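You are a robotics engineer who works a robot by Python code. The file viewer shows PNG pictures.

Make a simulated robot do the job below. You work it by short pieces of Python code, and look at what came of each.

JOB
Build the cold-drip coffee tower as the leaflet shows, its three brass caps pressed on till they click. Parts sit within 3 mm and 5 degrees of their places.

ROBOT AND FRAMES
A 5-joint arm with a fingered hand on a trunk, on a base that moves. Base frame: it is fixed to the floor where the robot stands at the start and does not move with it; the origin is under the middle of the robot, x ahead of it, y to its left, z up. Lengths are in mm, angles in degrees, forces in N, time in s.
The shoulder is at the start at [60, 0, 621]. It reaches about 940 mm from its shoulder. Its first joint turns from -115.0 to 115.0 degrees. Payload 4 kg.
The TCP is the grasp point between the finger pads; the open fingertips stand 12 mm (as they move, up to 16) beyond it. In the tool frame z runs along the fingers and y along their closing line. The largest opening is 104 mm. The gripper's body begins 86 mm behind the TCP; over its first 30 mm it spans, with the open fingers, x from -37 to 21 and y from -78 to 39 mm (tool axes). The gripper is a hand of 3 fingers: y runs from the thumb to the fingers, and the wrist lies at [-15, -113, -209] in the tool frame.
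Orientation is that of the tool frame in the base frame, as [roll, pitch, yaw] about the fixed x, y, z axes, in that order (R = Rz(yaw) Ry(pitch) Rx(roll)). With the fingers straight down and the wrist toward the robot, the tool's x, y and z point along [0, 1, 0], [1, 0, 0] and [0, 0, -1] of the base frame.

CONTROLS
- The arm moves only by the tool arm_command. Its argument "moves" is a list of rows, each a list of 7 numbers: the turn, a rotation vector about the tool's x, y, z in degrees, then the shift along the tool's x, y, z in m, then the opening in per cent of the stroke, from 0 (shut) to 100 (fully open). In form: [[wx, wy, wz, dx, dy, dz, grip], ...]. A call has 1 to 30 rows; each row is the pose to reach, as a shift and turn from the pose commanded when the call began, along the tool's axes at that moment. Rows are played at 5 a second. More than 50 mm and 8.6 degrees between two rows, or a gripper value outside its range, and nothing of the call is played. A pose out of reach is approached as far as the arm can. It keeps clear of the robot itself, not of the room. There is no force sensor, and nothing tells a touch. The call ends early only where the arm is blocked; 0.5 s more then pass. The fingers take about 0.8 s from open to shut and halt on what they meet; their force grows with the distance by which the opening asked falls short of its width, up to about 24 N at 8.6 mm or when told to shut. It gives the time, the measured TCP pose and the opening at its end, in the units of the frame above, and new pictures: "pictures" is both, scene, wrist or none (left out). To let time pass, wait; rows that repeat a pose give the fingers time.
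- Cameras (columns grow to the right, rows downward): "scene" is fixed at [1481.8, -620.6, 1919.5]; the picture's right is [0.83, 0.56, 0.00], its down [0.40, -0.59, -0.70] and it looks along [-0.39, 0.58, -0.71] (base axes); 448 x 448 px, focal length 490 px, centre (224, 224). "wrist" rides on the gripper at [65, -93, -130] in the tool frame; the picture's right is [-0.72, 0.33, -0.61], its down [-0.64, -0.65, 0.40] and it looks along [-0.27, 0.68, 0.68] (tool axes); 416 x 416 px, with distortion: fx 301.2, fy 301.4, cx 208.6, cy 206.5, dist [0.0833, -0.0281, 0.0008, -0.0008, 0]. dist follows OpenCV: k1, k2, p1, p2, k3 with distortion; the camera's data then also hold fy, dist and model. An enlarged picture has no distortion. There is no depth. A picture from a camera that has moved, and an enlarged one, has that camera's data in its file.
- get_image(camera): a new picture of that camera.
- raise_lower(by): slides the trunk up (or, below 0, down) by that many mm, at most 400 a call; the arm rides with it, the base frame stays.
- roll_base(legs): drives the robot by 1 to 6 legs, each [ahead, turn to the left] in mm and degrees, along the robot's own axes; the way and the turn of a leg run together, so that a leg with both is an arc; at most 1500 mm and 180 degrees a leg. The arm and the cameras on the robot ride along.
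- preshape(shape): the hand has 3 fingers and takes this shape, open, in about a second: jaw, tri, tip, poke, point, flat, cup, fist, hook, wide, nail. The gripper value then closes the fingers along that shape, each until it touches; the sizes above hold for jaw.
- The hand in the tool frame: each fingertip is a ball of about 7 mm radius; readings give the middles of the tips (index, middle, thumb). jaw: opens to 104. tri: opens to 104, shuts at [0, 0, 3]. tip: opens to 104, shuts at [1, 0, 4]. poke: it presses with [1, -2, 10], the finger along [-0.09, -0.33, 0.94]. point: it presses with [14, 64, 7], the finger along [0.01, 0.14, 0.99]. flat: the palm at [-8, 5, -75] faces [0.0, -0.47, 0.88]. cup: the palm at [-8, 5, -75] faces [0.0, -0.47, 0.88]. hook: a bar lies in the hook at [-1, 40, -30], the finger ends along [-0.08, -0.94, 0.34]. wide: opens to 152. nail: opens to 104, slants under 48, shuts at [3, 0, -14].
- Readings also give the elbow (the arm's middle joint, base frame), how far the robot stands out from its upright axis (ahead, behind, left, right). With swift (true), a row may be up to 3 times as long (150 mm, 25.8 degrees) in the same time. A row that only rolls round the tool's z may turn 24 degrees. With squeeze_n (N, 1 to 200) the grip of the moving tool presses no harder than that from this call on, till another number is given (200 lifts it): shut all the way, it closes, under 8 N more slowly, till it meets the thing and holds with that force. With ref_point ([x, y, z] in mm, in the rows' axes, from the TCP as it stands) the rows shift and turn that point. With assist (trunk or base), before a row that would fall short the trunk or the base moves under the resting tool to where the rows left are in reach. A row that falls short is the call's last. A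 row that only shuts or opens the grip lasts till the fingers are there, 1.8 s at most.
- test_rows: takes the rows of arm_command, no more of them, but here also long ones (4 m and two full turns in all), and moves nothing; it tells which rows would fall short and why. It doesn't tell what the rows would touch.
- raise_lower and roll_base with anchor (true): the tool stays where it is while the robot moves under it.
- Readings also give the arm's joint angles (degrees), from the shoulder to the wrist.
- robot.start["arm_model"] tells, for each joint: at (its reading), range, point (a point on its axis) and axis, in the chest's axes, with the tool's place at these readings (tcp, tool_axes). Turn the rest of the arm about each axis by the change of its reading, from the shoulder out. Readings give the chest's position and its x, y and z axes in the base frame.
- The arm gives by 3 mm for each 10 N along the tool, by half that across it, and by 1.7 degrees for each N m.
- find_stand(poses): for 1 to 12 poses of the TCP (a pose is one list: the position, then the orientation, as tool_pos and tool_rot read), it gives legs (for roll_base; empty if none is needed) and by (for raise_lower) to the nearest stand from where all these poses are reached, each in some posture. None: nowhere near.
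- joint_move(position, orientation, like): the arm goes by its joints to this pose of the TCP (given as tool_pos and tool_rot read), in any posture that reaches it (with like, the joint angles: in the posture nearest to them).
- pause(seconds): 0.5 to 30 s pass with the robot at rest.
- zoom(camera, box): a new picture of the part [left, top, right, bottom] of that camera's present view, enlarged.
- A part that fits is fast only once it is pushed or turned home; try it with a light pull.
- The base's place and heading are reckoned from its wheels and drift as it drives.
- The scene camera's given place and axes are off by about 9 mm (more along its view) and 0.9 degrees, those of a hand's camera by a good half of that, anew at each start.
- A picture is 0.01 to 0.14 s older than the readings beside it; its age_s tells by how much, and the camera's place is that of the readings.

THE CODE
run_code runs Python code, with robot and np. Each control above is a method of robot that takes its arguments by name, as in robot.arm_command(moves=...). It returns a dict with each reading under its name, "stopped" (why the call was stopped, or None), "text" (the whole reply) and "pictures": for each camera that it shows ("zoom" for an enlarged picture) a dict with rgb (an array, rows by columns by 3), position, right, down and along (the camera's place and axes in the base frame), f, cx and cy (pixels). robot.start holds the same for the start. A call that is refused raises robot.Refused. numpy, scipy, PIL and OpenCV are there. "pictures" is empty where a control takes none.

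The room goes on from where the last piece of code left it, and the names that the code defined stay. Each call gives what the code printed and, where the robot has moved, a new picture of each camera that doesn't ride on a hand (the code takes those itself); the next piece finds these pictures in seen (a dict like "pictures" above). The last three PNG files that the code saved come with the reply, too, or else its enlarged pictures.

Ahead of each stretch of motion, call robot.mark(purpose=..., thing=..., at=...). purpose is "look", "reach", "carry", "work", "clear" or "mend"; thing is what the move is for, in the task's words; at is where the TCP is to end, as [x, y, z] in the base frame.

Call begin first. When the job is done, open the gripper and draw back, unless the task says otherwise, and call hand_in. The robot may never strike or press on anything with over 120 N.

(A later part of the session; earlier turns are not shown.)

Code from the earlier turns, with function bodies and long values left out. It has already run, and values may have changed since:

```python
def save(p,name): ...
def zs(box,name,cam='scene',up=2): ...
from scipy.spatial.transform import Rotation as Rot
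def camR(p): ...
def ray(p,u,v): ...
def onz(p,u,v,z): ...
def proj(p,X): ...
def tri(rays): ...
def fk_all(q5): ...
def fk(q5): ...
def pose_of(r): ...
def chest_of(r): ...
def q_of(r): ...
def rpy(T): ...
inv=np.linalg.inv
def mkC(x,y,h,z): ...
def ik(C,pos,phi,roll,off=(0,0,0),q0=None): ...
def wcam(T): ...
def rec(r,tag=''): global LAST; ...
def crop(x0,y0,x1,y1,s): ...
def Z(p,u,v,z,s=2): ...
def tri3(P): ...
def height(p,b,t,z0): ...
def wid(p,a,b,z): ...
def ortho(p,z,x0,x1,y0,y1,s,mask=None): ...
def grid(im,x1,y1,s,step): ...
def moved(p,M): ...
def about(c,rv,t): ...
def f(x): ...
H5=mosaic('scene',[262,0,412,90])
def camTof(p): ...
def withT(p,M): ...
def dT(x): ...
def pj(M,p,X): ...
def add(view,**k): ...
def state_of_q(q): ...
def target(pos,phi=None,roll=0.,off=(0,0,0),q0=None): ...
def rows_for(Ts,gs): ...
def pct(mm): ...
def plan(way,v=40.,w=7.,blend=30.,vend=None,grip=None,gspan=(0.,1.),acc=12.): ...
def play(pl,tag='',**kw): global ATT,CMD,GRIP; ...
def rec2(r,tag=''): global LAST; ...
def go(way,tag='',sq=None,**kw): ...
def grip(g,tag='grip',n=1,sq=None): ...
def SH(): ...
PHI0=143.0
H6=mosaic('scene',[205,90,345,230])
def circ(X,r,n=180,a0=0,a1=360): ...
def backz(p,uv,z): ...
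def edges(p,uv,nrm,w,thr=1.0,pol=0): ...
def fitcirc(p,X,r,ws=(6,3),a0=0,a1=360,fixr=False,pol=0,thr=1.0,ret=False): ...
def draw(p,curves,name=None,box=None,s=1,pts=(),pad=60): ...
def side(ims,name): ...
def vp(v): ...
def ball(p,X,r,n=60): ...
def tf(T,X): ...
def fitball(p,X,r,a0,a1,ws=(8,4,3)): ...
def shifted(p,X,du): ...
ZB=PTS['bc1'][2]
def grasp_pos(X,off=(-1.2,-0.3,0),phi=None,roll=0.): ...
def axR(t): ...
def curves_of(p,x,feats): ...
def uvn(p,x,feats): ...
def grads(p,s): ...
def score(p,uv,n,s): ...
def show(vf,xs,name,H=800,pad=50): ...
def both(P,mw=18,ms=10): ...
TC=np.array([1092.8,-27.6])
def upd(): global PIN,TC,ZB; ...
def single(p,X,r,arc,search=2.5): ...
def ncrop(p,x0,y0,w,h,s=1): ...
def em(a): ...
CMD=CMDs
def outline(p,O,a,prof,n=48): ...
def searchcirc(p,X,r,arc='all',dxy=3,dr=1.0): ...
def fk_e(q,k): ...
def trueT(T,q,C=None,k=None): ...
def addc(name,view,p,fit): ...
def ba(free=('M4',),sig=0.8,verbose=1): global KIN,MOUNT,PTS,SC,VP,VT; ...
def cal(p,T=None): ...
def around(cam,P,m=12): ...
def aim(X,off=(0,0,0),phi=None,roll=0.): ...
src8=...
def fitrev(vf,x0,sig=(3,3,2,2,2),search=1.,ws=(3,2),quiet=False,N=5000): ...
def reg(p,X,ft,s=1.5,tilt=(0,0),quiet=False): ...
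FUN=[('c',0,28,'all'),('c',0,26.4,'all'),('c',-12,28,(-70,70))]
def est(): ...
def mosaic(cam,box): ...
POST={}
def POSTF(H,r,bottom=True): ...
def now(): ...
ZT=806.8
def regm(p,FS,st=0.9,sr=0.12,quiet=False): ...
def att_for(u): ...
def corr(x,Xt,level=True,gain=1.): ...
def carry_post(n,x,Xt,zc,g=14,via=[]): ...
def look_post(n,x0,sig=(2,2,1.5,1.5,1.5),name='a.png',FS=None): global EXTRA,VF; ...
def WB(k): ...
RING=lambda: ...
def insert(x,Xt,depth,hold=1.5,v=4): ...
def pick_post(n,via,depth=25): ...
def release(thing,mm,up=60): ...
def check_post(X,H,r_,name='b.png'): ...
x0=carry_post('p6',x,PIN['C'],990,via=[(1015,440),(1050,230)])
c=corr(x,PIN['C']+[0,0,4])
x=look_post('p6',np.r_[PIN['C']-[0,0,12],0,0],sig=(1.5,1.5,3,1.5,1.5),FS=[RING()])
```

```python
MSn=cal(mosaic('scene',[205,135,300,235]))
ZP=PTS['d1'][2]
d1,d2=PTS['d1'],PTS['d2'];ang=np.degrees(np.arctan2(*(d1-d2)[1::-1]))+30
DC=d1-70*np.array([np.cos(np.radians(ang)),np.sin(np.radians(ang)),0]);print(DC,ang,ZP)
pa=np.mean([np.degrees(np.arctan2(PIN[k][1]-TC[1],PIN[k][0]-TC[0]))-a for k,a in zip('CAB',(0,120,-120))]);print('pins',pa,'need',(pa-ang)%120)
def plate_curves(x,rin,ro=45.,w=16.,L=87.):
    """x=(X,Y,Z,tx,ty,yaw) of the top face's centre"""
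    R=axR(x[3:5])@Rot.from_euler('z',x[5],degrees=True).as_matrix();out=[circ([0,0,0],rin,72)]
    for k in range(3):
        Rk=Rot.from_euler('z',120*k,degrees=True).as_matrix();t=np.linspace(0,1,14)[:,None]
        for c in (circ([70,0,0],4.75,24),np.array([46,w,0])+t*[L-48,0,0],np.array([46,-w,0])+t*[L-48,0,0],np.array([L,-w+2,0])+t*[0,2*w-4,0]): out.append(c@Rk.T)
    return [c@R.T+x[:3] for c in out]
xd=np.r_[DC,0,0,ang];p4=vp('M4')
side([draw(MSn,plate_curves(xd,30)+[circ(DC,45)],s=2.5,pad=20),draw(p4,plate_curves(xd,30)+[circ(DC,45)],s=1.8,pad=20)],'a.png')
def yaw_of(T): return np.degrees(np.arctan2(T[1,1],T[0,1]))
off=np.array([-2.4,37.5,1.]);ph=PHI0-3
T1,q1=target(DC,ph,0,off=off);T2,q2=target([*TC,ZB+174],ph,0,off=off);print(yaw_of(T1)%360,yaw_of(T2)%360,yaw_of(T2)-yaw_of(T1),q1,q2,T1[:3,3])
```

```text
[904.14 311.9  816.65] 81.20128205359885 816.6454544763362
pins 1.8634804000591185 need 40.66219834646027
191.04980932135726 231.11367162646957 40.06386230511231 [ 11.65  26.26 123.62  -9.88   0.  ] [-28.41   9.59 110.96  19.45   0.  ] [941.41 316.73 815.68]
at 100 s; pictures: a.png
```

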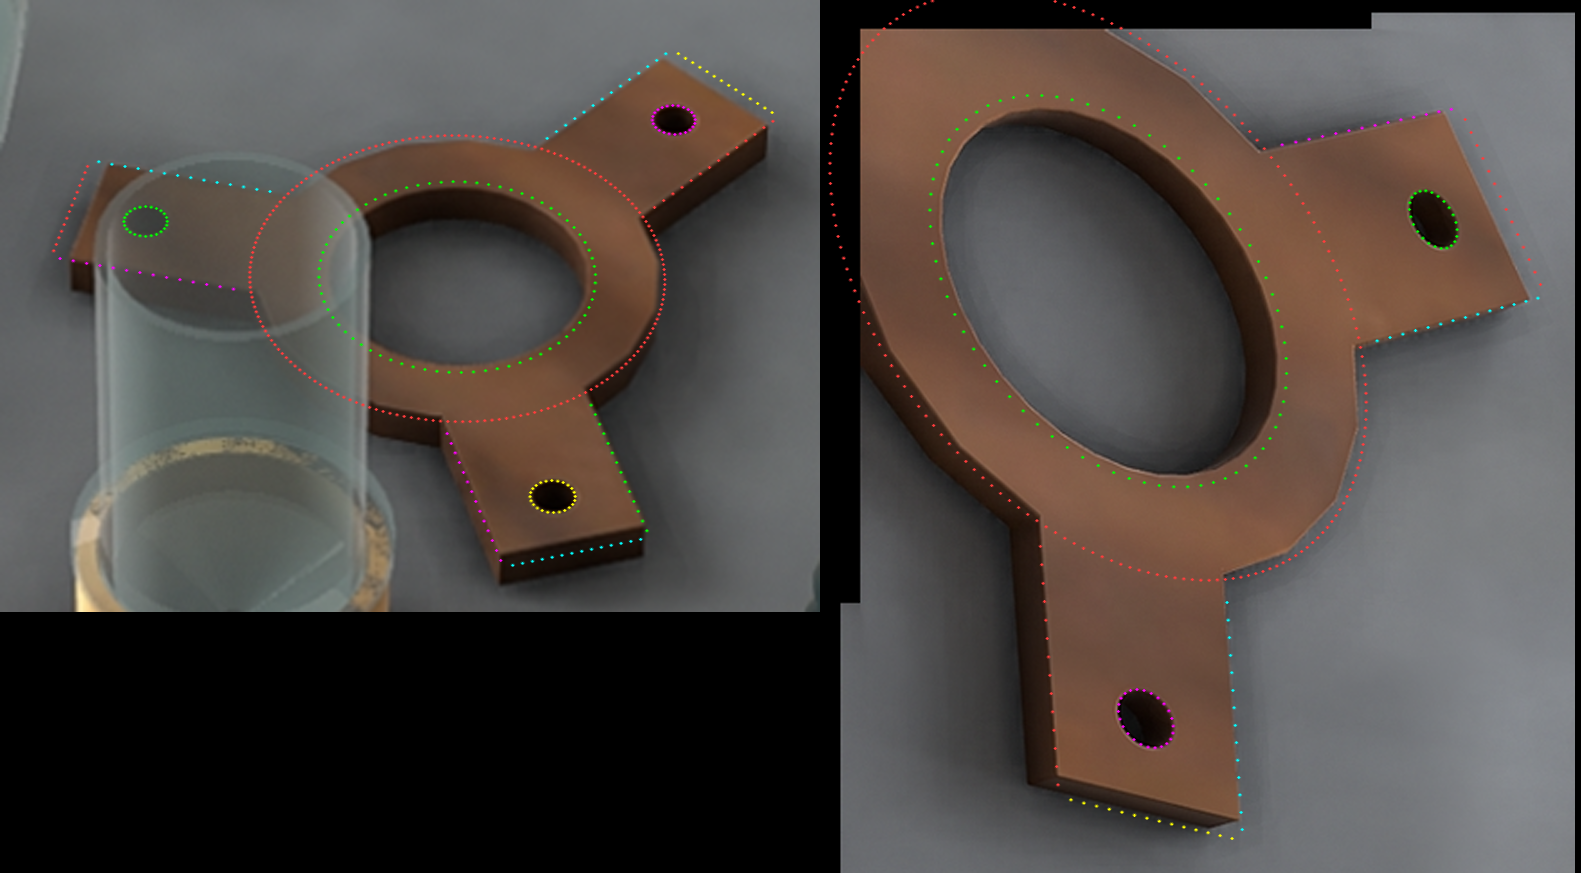

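```python
Hn=cal(mosaic('scene',[250,195,340,285]))
Tn=now();T6=VT['M6'];T5=VT['M5']
def toolray(p,T,u,v):
    o,d=ray(p,u,v);I=inv(T);return tf(I,o),I[:3,:3]@d
h5,h6=cal(H5),cal(H6)
X,e=tri([toolray(h5,T5,590,262),toolray(h6,T6,548,425)]);print(X,e,MOUNT[:3,3])
side([draw(p,[ball(p,tf(T,X),18),ball(p,tf(T,MOUNT[:3,3]),2)],s=2.5,pad=60) for p,T in((h5,T5),(h6,T6),(Hn,Tn))],'a.png')
off=np.array([-2.4,35.9,1.]);T1,q1=target(DC,PHI0-3,0,off=off);print(tf(T1,X),POST['p1'])
```

```text
[  68.29 -105.01 -145.53] [0.14840951888587395, 0.14840951888589024] [  67.48  -92.94 -135.55]
[1063.33  270.99  955.6 ] [1058.28  232.65  806.8 ]
at 100 s; pictures: a.png
```

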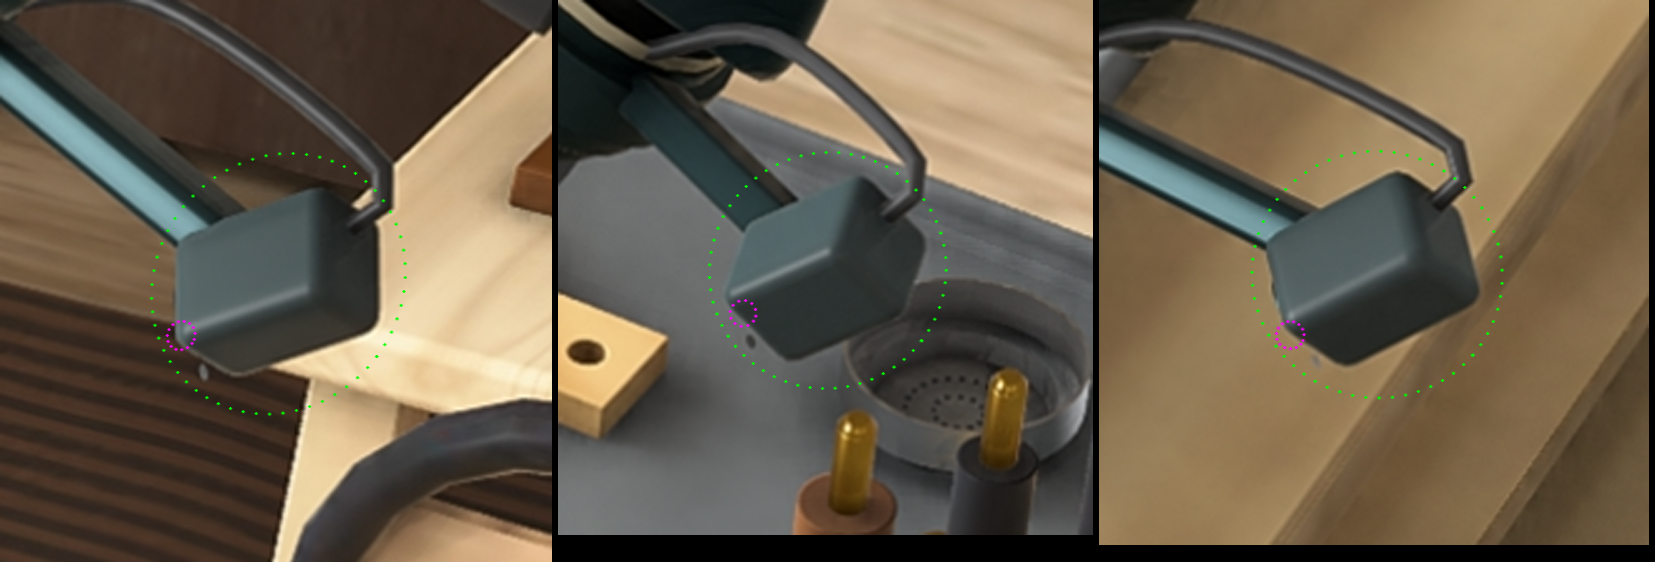

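```python
EXTRA=[]
def plate_curves(x,rin,w=15.7,L=83.5):
    R=axR(x[3:5])@Rot.from_euler('z',x[5],degrees=True).as_matrix();out=[circ([0,0,0],rin,60)]
    for k in range(3):
        Rk=Rot.from_euler('z',120*k,degrees=True).as_matrix();t=np.linspace(0,1,12)[:,None]
        for c in (circ([70,0,0],4.75,24),np.array([44,w,0])+t*[L-46,0,0],np.array([44,-w,0])+t*[L-46,0,0],np.array([L,-w+2,0])+t*[0,2*w-4,0]): out.append(c@Rk.T)
    return [c@R.T+x[:3] for c in out]
_curves_of=curves_of
def curves_of(p,x,feats):
    if feats and feats[0][0]=='plate': return plate_curves(x,feats[0][1])
    return _curves_of(p,x,feats)
src8b=src8.replace("np.eye(5)[k],ft)[0]-uv for k in range(5)","np.eye(len(x))[k],ft)[0]-uv for k in range(len(x))").replace("size=(3*N,5)","size=(3*N,len(x))").replace("size=(N,5)","size=(N,len(x))")
exec(src8b)
DP=[('plate',28.2)]
release('brown post',42)
ph=PHI0-3;th=np.radians(3)
off=np.array([-1.5,35.9*np.cos(th),35.9*np.sin(th)])
G=aim(np.r_[DC[:2],ZT+10.4],off,ph,0.);print(G)
robot.mark(purpose='reach',thing='dark plate',at=list(G))
P0=CMD[:3,3].copy()
go([P0+[0,0,110],([1060,150,1065],ph,0.),G+[0,0,190],G],'to plate',v=42,blend=[25,80,70],grip=pct(34),gspan=(.25,.7),vend=4)
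print(LAST['fingertips'],tf(now(),LAST['fingertips'])[:,2]-ZT)
Wv,Sv=both([circ(DC,88),circ(DC+[36,5,60],30)],8,6)
vf=[(Wv,DP),(Sv,DP)];x=fitrev(vf,np.r_[DC,0,0,ang],sig=(1.5,1.5,1,.2,.2,.5));print(tf(inv(now()),x[:3]))
show(vf,x,'a.png',pad=60)
check_post(PIN['C']-[0,0,12],164,10,None);
```

```text
open t 101.1 cmd [1161.14  -24.89  959.52] err [ 2.36  0.69 -0.52] rerr [-0.28 -0.04 -0.15] gap 40.9 q [-33.5  12.  114.   14.8   1.8] chest [1503.2, 453.6, 1018.8] 
tips [[6.6, 28.1, 3.9], [-11.0, 28.3, 4.4], [-0.1, -28.3, 2.5]]
[938.65 317.08 816.24]
to plate t 105.6 cmd [938.65 317.08 816.24] err [ 0.55 -0.28  5.36] rerr [-0.18 -0.04 -0.05] gap 34.4 q [ 11.7  25.8 123.   -8.8   0.3] chest [1501.7, 455.3, 1018.0] 
[[5.5, 23.2, 4.4], [-11.3, 25.1, 4.9], [0.6, -25.0, 3.2]] [12.39 11.88 11.06]
fit [904.44 311.45 816.68  -0.03  -0.4   81.22] ['119/240', '105/240']
[-1.49 35.31  7.5 ]
fit [1163.16  -25.62  823.2    -0.19    0.12] ['148/232']
post foot off [0.01 0.3  0.  ] top off [ 0.36  0.85 -0.  ]
at 106 s; pictures: scene, a.png
```

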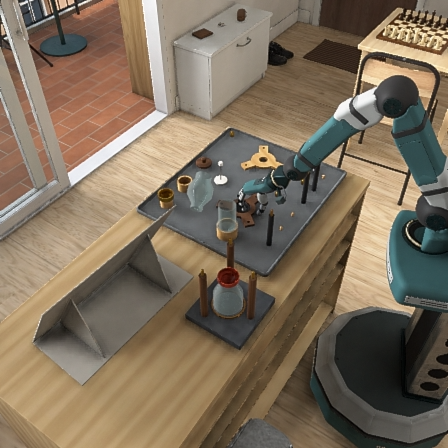

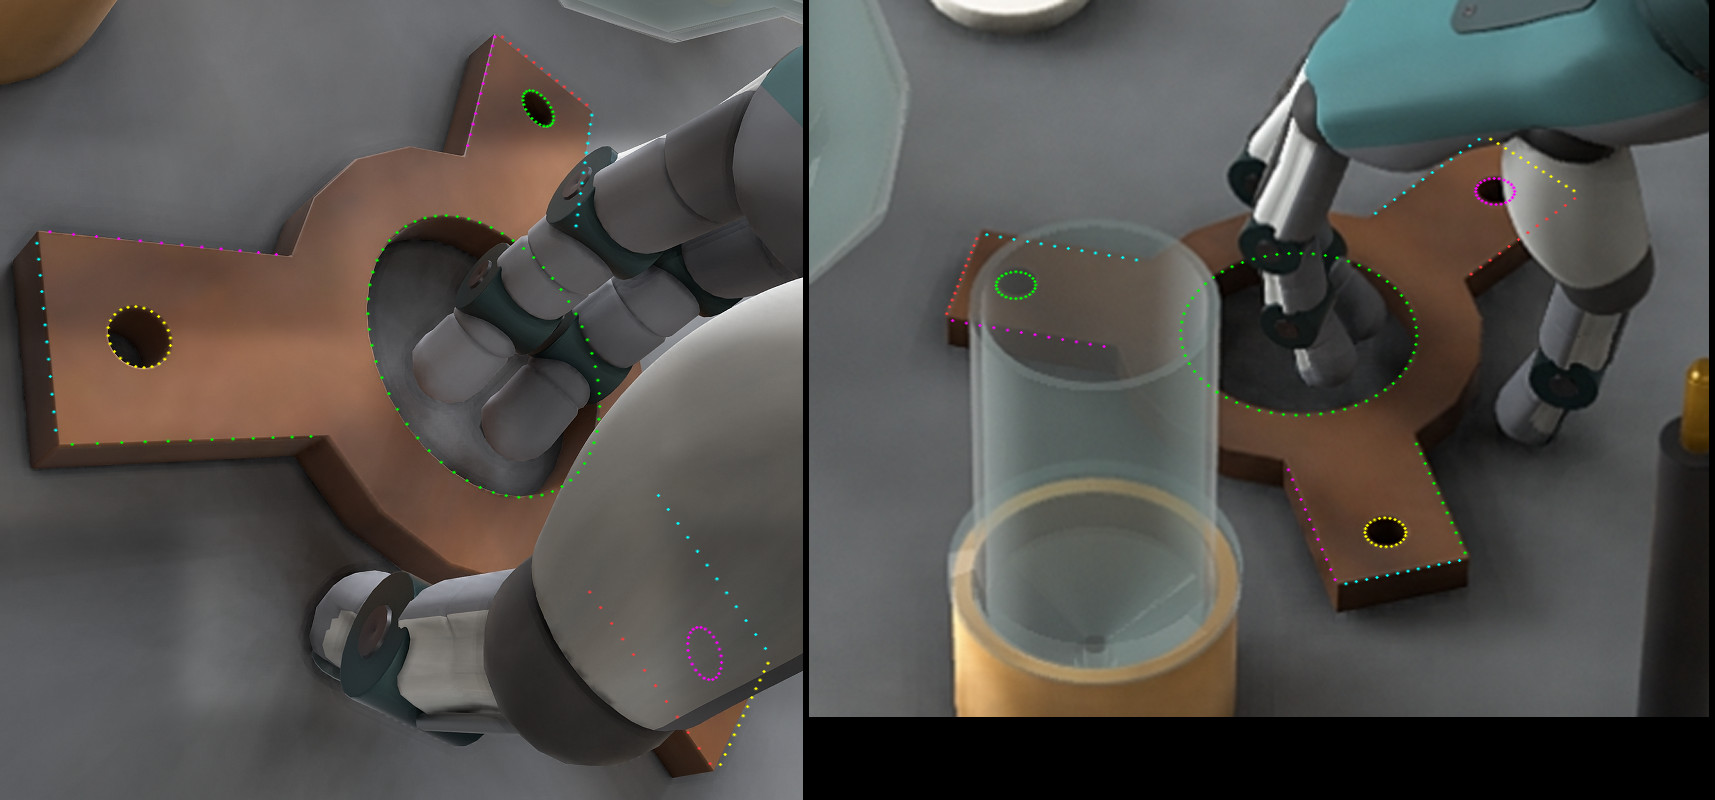

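```python
print(LAST['text'])
A=cal(mosaic('scene',[225,130,345,260]));t_=tf(now(),LAST['fingertips'])
draw(A,[ball(A,t,7) for t in t_]+[ball(A,tf(now(),[68.3,-105,-145.5]),17)],'a.png',box=[0,0,720,780],s=1.8)
draw(Wv,[ball(Wv,t,7) for t in t_]+[circ([*t[:2],ZT],3) for t in t_],'b.png',pad=200)
print(robot.get_image(camera='wrist')['text'])
```

```text
time_s: 105.6
tool_pos: [939.2, 316.8, 821.6]
tool_rot: [177.0, -0.2, -79.1]
finger_gap: 34.4
shape: jaw
fingertips: [[5.5, 23.2, 4.4], [-11.3, 25.1, 4.9], [0.6, -25.0, 3.2]]
joint angles: [11.7, 25.8, 0.0, 123.0, 0.0, -8.8, 0.3]
elbow: [1271.6, 396.7, 1308.1]
joints allow a turn about the tool's z of: [0.0, 0.0]
trunk travel left (down, up): [-532.0, 458.0]
robot x, y, heading: [1501.4, 454.4, -157.4]
stands out: [631.0, 286.0, 326.0, 326.0]
chest position: [1501.7, 455.3, 1018.0]
chest axes: [[-0.9221, -0.387, 0.001], [0.387, -0.9221, -0.0002], [0.001, 0.0002, 1.0]]
taken
at 106 s; pictures: a.png, b.png
```

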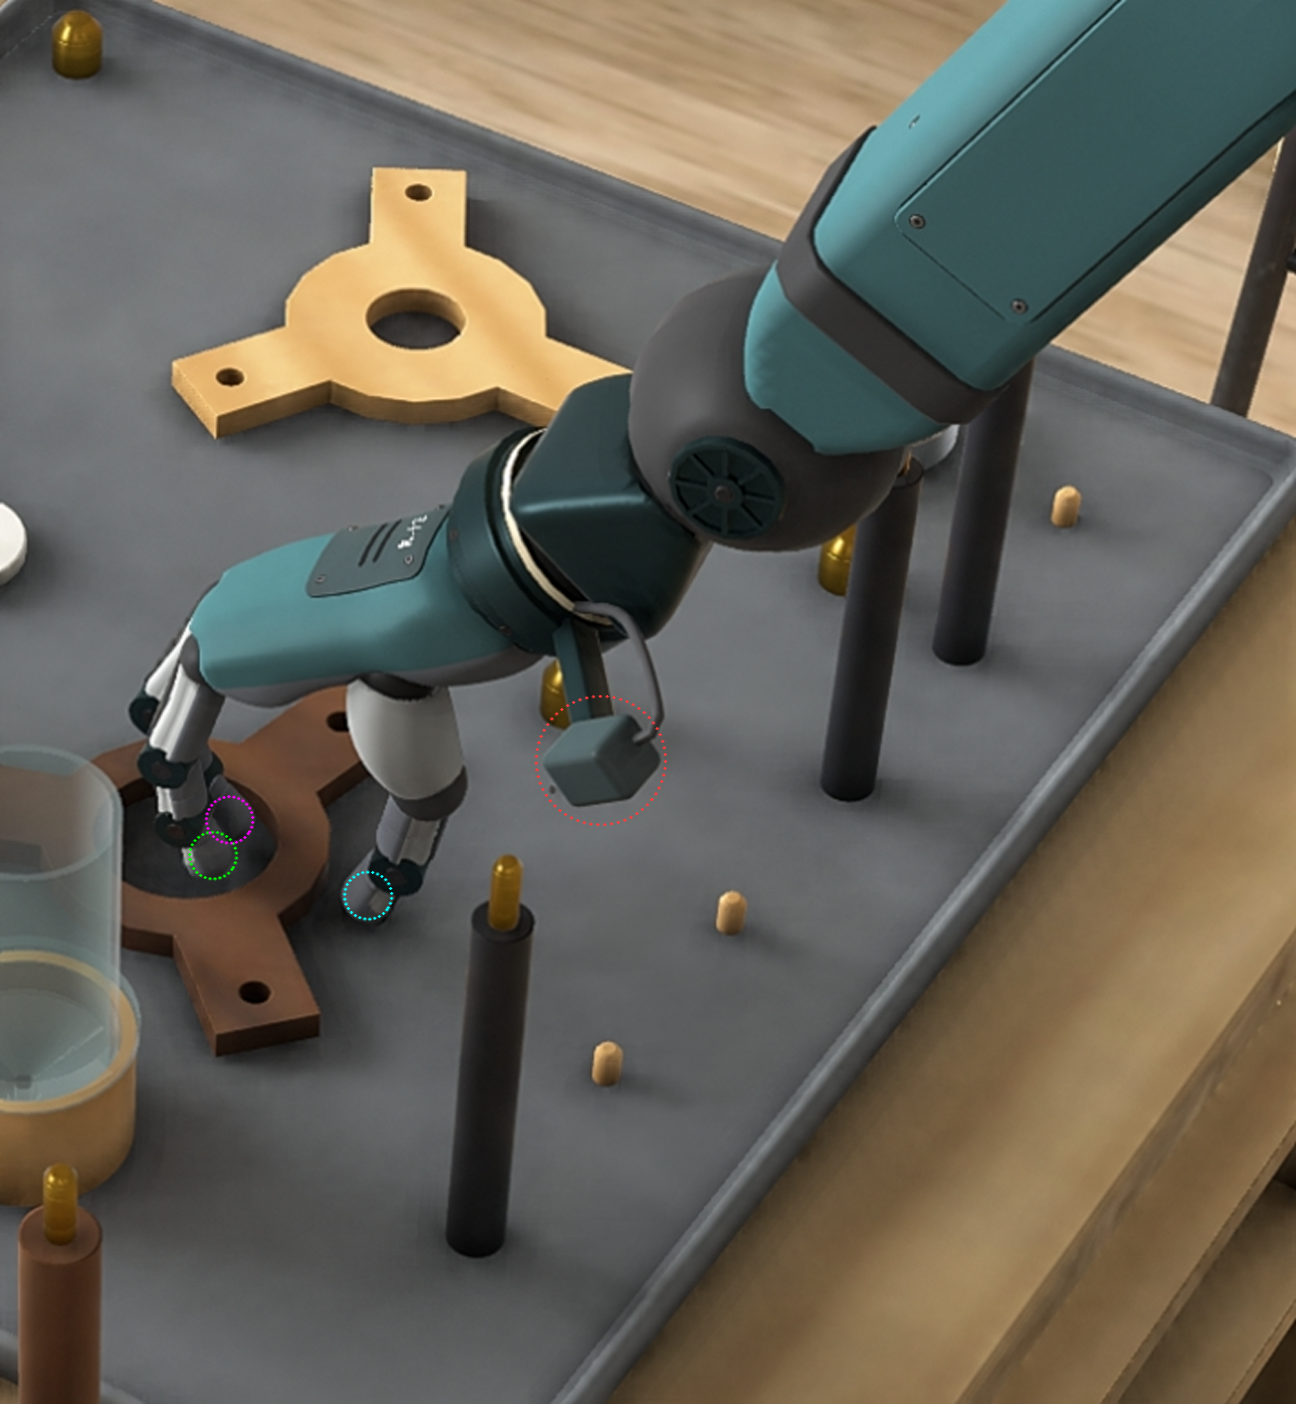

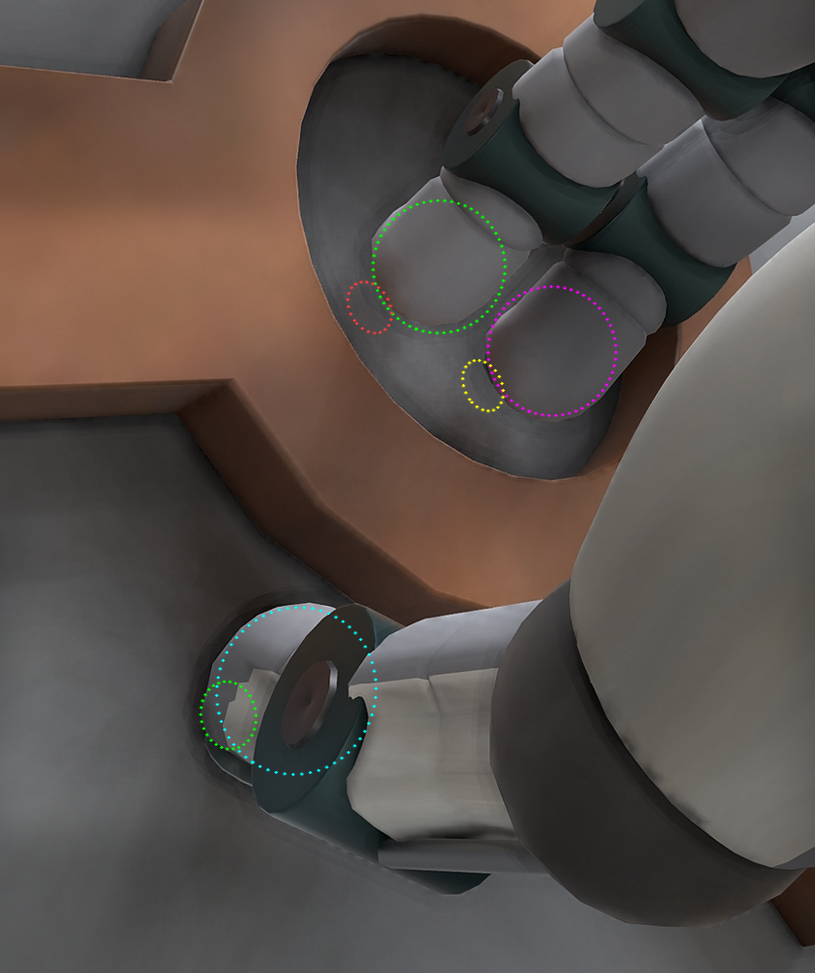

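```python
go([CMD[:3,3]+[0,0,4.2]],'ease',v=5)
print(LAST['fingertips'],tf(now(),LAST['fingertips'])[:,2]-ZT)
grip(0,sq=12)
print(tf(now(),LAST['fingertips'])[:,2]-ZT)
Wv,Sv=both([circ(DC,88),circ(DC+[36,5,60],30)],8,6)
vf=[(Wv,DP),(Sv,DP)];x=fitrev(vf,x,sig=(1.5,1.5,1,1,1,1.5));print(tf(inv(now()),x[:3]))
show(vf,x,'a.png',pad=60)
```

```text
ease t 106.0 cmd [938.65 317.08 820.44] err [ 1.05 -0.38  1.06] rerr [-0.15 -0.24 -0.05] gap 34.6 q [ 11.7  25.6 123.1  -8.6   0.3] chest [1501.8, 454.4, 1018.9] 
[[5.5, 23.2, 4.4], [-11.3, 25.1, 4.9], [0.6, -25.0, 3.2]] [12.47 11.97 11.24]
grip t 107.7 cmd [938.65 317.08 820.44] err [ 1.55 -0.78  0.36] rerr [-0.3   0.04 -0.05] gap 9.2 q [ 11.7  25.6 123.3  -8.9   0.2] chest [1501.9, 454.4, 1019.0] 
tips [[6.3, 8.0, 3.5], [-10.6, 10.3, 4.6], [-0.3, -17.5, 2.4]]
[12.15 11.07 11.87]
fit [908.43 313.15 816.4   -0.45  -0.48  80.18] ['132/240', '87/240']
[-2.56 32.07  7.26]
at 108 s; pictures: scene, a.png
```

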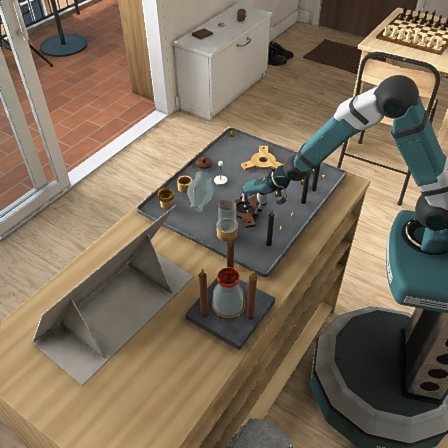

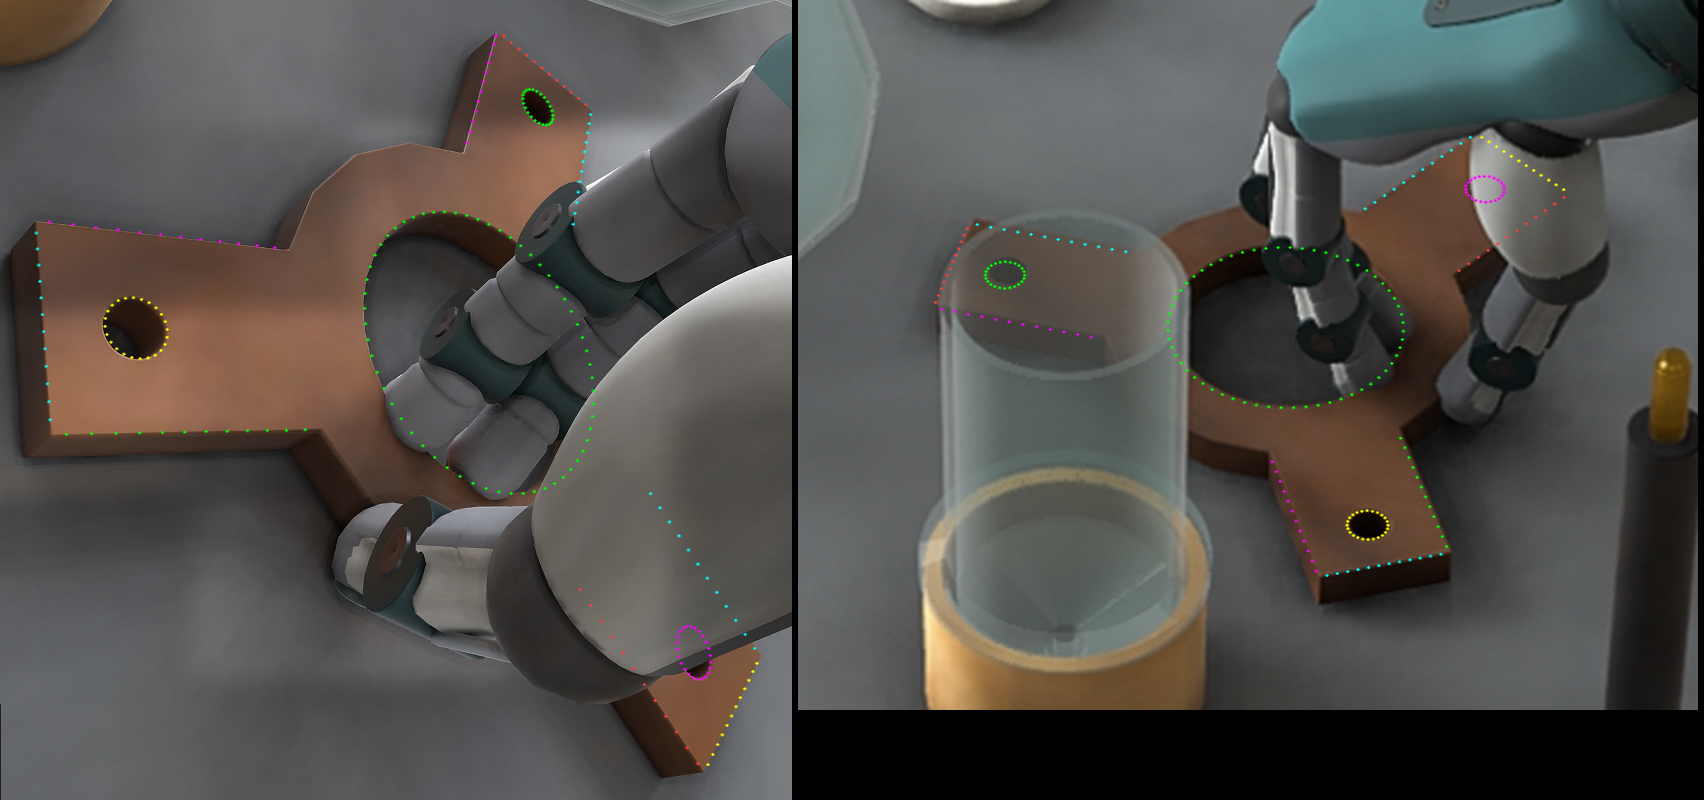

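```python
def heldx(x,Tfrom):
    """pose x (with yaw) carried along with the hand"""
    D=now()@inv(Tfrom);R=D[:3,:3]@axR(x[3:5])@Rot.from_euler('z',x[5] if len(x)>5 else 0,degrees=True).as_matrix();a=R[:,2]
    t=np.degrees(np.cross([0,0,1],a)[:2]);t*=np.degrees(np.arccos(min(1,a[2])))/max(np.linalg.norm(t),1e-9)
    Rz=axR(t).T@R;y=np.r_[tf(D,x[:3]),t,np.degrees(np.arctan2(Rz[1,0],Rz[0,0]))]
    return y[:len(x)]
Tg=now()
robot.mark(purpose='carry',thing='dark plate',at=[1116,0,1003])
go([CMD[:3,3]+[1,0,30]],'lift',v=8,acc=6);print(LAST['fingertips'])
x0=heldx(x,Tg)
Wv,Sv=both([circ(x0[:3],88),circ(x0[:3]+[36,5,60],30)],8,6)
vf=[(Wv,DP),(Sv,DP)];x=fitrev(vf,x0,sig=(1.5,1.5,2.5,2.5,2.5,1.5));print(x0,tf(inv(now()),x[:3]))
show(vf,x,'a.png',pad=60)
```

```text
lift t 109.1 cmd [939.65 317.08 850.44] err [-0.65  0.62  0.06] rerr [-0.11  0.08 -0.08] gap 8.1 q [ 11.7  21.6 122.9  -4.6   0.2] chest [1501.6, 454.4, 1019.0] 
[[4.8, 7.5, 3.9], [-10.6, 10.3, 4.6], [-0.3, -17.5, 2.4]]
fit [907.51 314.38 844.74   1.38  -1.75  79.44] ['143/240', '114/240']
[907.89 313.59 845.99  -0.39  -0.42  80.18] [-3.42 32.23  8.52]
at 109 s; pictures: scene, a.png
```

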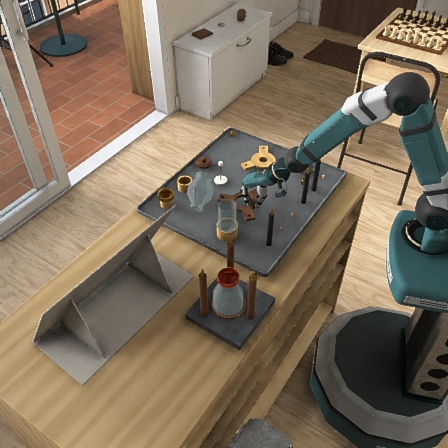

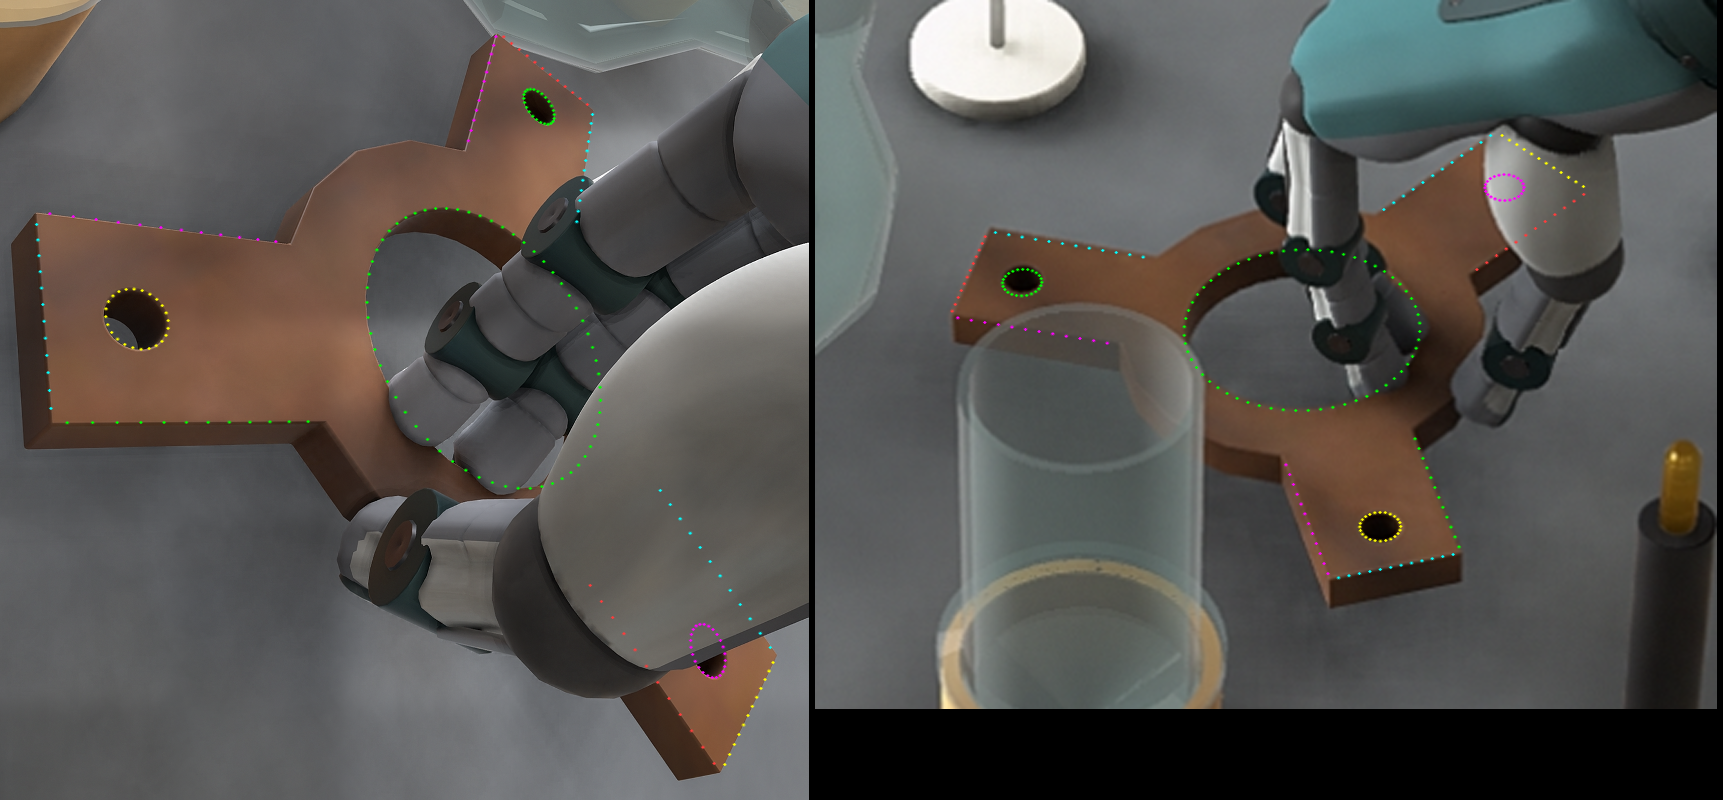

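```python
def poseM(x):
    M=np.eye(4);M[:3,:3]=axR(x[3:5])@Rot.from_euler('z',x[5],degrees=True).as_matrix();M[:3,3]=x[:3];return M
def plate_at(H,Xc,ph,ro):
    T,q=target(Xc,ph,ro,off=H[:3,3]);M=T@H;a=M[:3,2]
    return np.degrees(np.arccos(min(1,a[2]))),(np.degrees(np.arctan2(M[1,0],M[0,0]))-pa+60)%120-60,a[:2]*57.3
H=inv(now())@poseM(x);ph0,ro0=att_for(H[:3,2]);print(ph0,ro0)
for dr in(-4,-3,-2,-1,0,1,2,3,4): print(dr,plate_at(H,[*TC,1020],ph0,ro0+dr))
```

```text
137.9691103870368 1.9244028836292115
-4 (np.float64(2.6788537408859256), np.float64(-0.3560383434803214), array([ 2.13, -1.62]))
-3 (np.float64(2.009412809406798), np.float64(-1.1158998059644603), array([ 1.59, -1.22]))
-2 (np.float64(1.3398879407119306), np.float64(-1.8777244703347833), array([ 1.06, -0.82]))
-1 (np.float64(0.670308673920251), np.float64(-2.641666320535819), array([ 0.53, -0.41]))
0 (np.float64(0.0028171598887119435), np.float64(-3.407877738333184), array([0., 0.]))
1 (np.float64(0.6689227624684679), np.float64(-4.176509505994318), array([-0.52,  0.43]))
2 (np.float64(1.3385019682163641), np.float64(-4.947710800069331), array([-1.03,  0.86]))
3 (np.float64(2.0080267480910914), np.float64(-5.721629176066472), array([-1.54,  1.29]))
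4 (np.float64(2.677467557135839), np.float64(-6.498410543810422), array([-2.04,  1.74]))
at 109 s; pictures: none, as the robot has not moved
```

```python
CH=mkC(1501.9,454.3,-157.25,1018.8)
ZT1=ZB+164   # top of the brown posts
Tg=now();ph,ro=ph0,ro0-4
P=aim(np.r_[TC,ZT1+22+15+10],H[:3,3],ph,ro);P0=CMD[:3,3].copy();print(P)
go([P0+[0,0,205],(np.r_[P[:2],P[2]+28],ph,ro),P],'carry',v=30,acc=7,blend=[70,22],vend=4);print(LAST['fingertips'])
x0=heldx(x,Tg)
TOP={k:np.r_[PIN[k][:2],ZT1] for k in 'ABC'}
TOPF=lambda r:[('c',22,2.5,'all'),('s',2,17,4),('c',0,r,(-110,110)),('s',-25,-3,r)]
Wv,Sv=both([circ(x0[:3],90),circ(np.r_[TC,ZT1-30],85)],6,6)
vf=[(Wv,DP),(Sv,DP)];x=fitrev(vf,x0,sig=(1.5,1.5,2.5,2.5,2.5,1.5));print(x0,tf(inv(now()),x[:3]))
EXTRA=[c for k in 'ABC' for c in (circ(TOP[k]+[0,0,22],2.5),circ(TOP[k],10))]
show(vf,x,'a.png',pad=40);
```

```text
[1114.94   -5.17 1039.35]
carry t 114.1 cmd [1114.94   -5.17 1039.35] err [-0.44  1.17 -1.75] rerr [ 0.25 -0.04 -0.27] gap 8.1 q [-28.4   7.1 107.2  23.8  -2.1] chest [1501.7, 454.3, 1019.0] 
[[6.5, 7.0, 3.9], [-10.6, 10.3, 4.6], [-0.3, -17.5, 2.4]]
fit [1094.17  -27.43 1034.03    0.39   -0.13  123.41] ['85/240', '75/240']
[1092.42  -27.12 1033.8     1.68    1.92  121.2 ] [-1.91 31.21  8.17]
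at 114 s; pictures: scene, a.png
```

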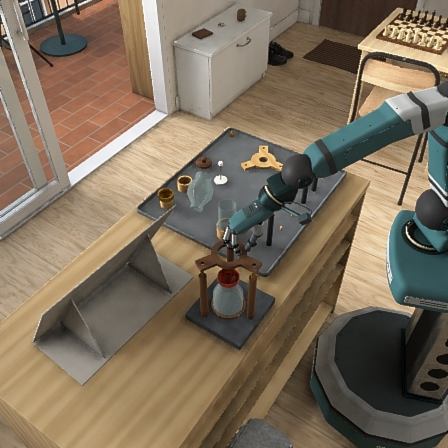

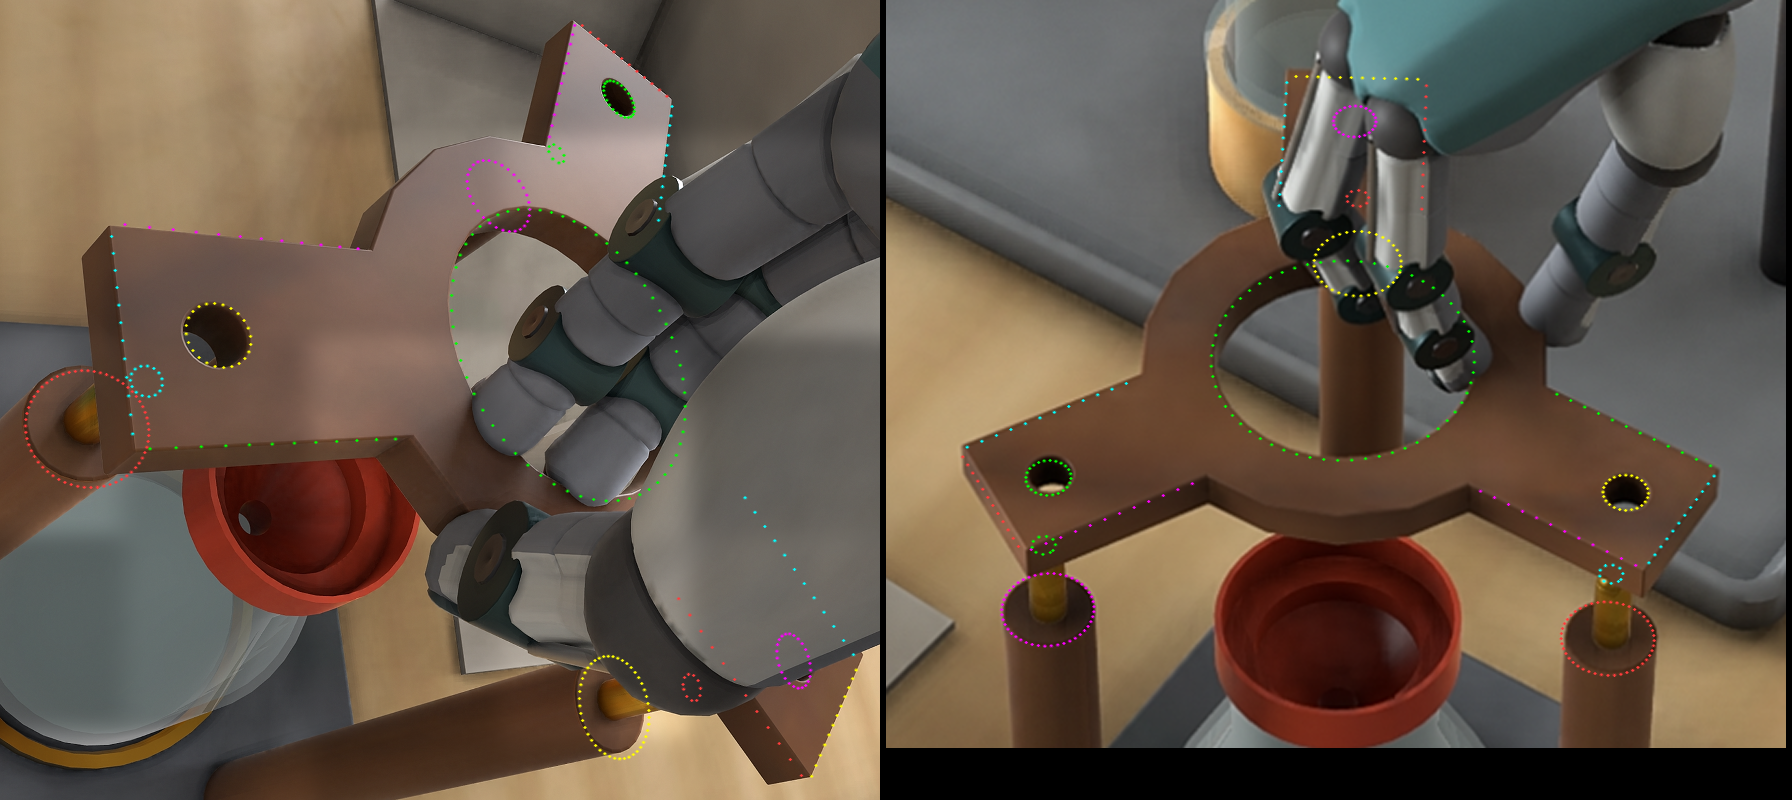

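```python
Sfull=around('scene',[circ(np.r_[TC,ZT1+50],90),circ(np.r_[TC,ZB],85)],6)
for k in 'BC':
    xx=fitrev([(Sfull,[('s',4,160,10),('c',164,10,(-120,120)),('s',166,174,4),('c',0,10,'near')])],np.r_[PIN[k][:2],ZB,0,0],sig=(.5,.5,.01,.5,.5));print(k,xx[:3]+axR(xx[3:])@[0,0,164]-TOP[k])
XF=fitrev([(Sfull,FUN)],[*TC,ZB+123,0,0],sig=(2,2,.01,.3,.3))
FSP=lambda:[(np.r_[TOP['C'],0,0],[('c',0,10,(-100,100)),('s',-100,-3,10),('c',0,4,(-70,70))]),(np.r_[TOP['A'],0,0],[('c',0,10,(-100,100)),('s',-160,-3,10),('c',-164,10,'near')]),RING(),(XF,[('c',-12,28,(-70,70)),('c',0,28,(-70,70))])]
Wf=around('wrist',[circ(x[:3],90),circ(np.r_[TC,ZB],80)],6);Wr=regm(Wf,FSP())
EXTRA=[c for xx,ft in FSP() for c in curves_of(Wr,np.array(xx,float),ft)]
vf=[(Wr,DP),(Sv,DP)];x=fitrev(vf,x,sig=(1.5,1.5,1.5,1.5,1.5,1.));print(tf(inv(now()),x[:3]))
draw(Wr,curves_of(Wr,x,DP)+EXTRA,'a.png',s=.9,pad=20);draw(Sv,curves_of(Sv,x,DP),'b.png',s=2.5,pad=30)
def holes(x,depth=10):
    M=poseM(x);out={}
    for k in 'ABC':
        Hs=[tf(M,[70*np.cos(a),70*np.sin(a),-depth]) for a in np.radians([0,120,240])];h=min(Hs,key=lambda h:np.linalg.norm(h[:2]-TOP[k][:2]));out[k]=TOP[k]+[0,0,22]-h
    return out
print(holes(x))
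```

```text
fit [1060.35  -90.22  823.19   -0.12    0.07] ['131/184']
B [ 0.32 -0.01 -0.  ]
fit [1163.17  -25.61  823.19   -0.25    0.06] ['134/184']
C [ 0.19  1.03 -0.  ]
fit [1093.5   -28.63  946.19   -0.23   -0.13] ['210/286']
  regm [ 0.01  0.08  0.04  0.31  1.01 -0.58] 373/529
fit [1093.75  -26.78 1034.14    0.61    0.35  123.46] ['119/240', '117/240']
[-2.64 30.96  8.05]
{'A': array([  1.14,  -0.43, -15.81]), 'B': array([ -2.18,  -0.58, -14.48]), 'C': array([ -0.41,  -3.46, -14.57])}
at 114 s; pictures: a.png, b.png
```

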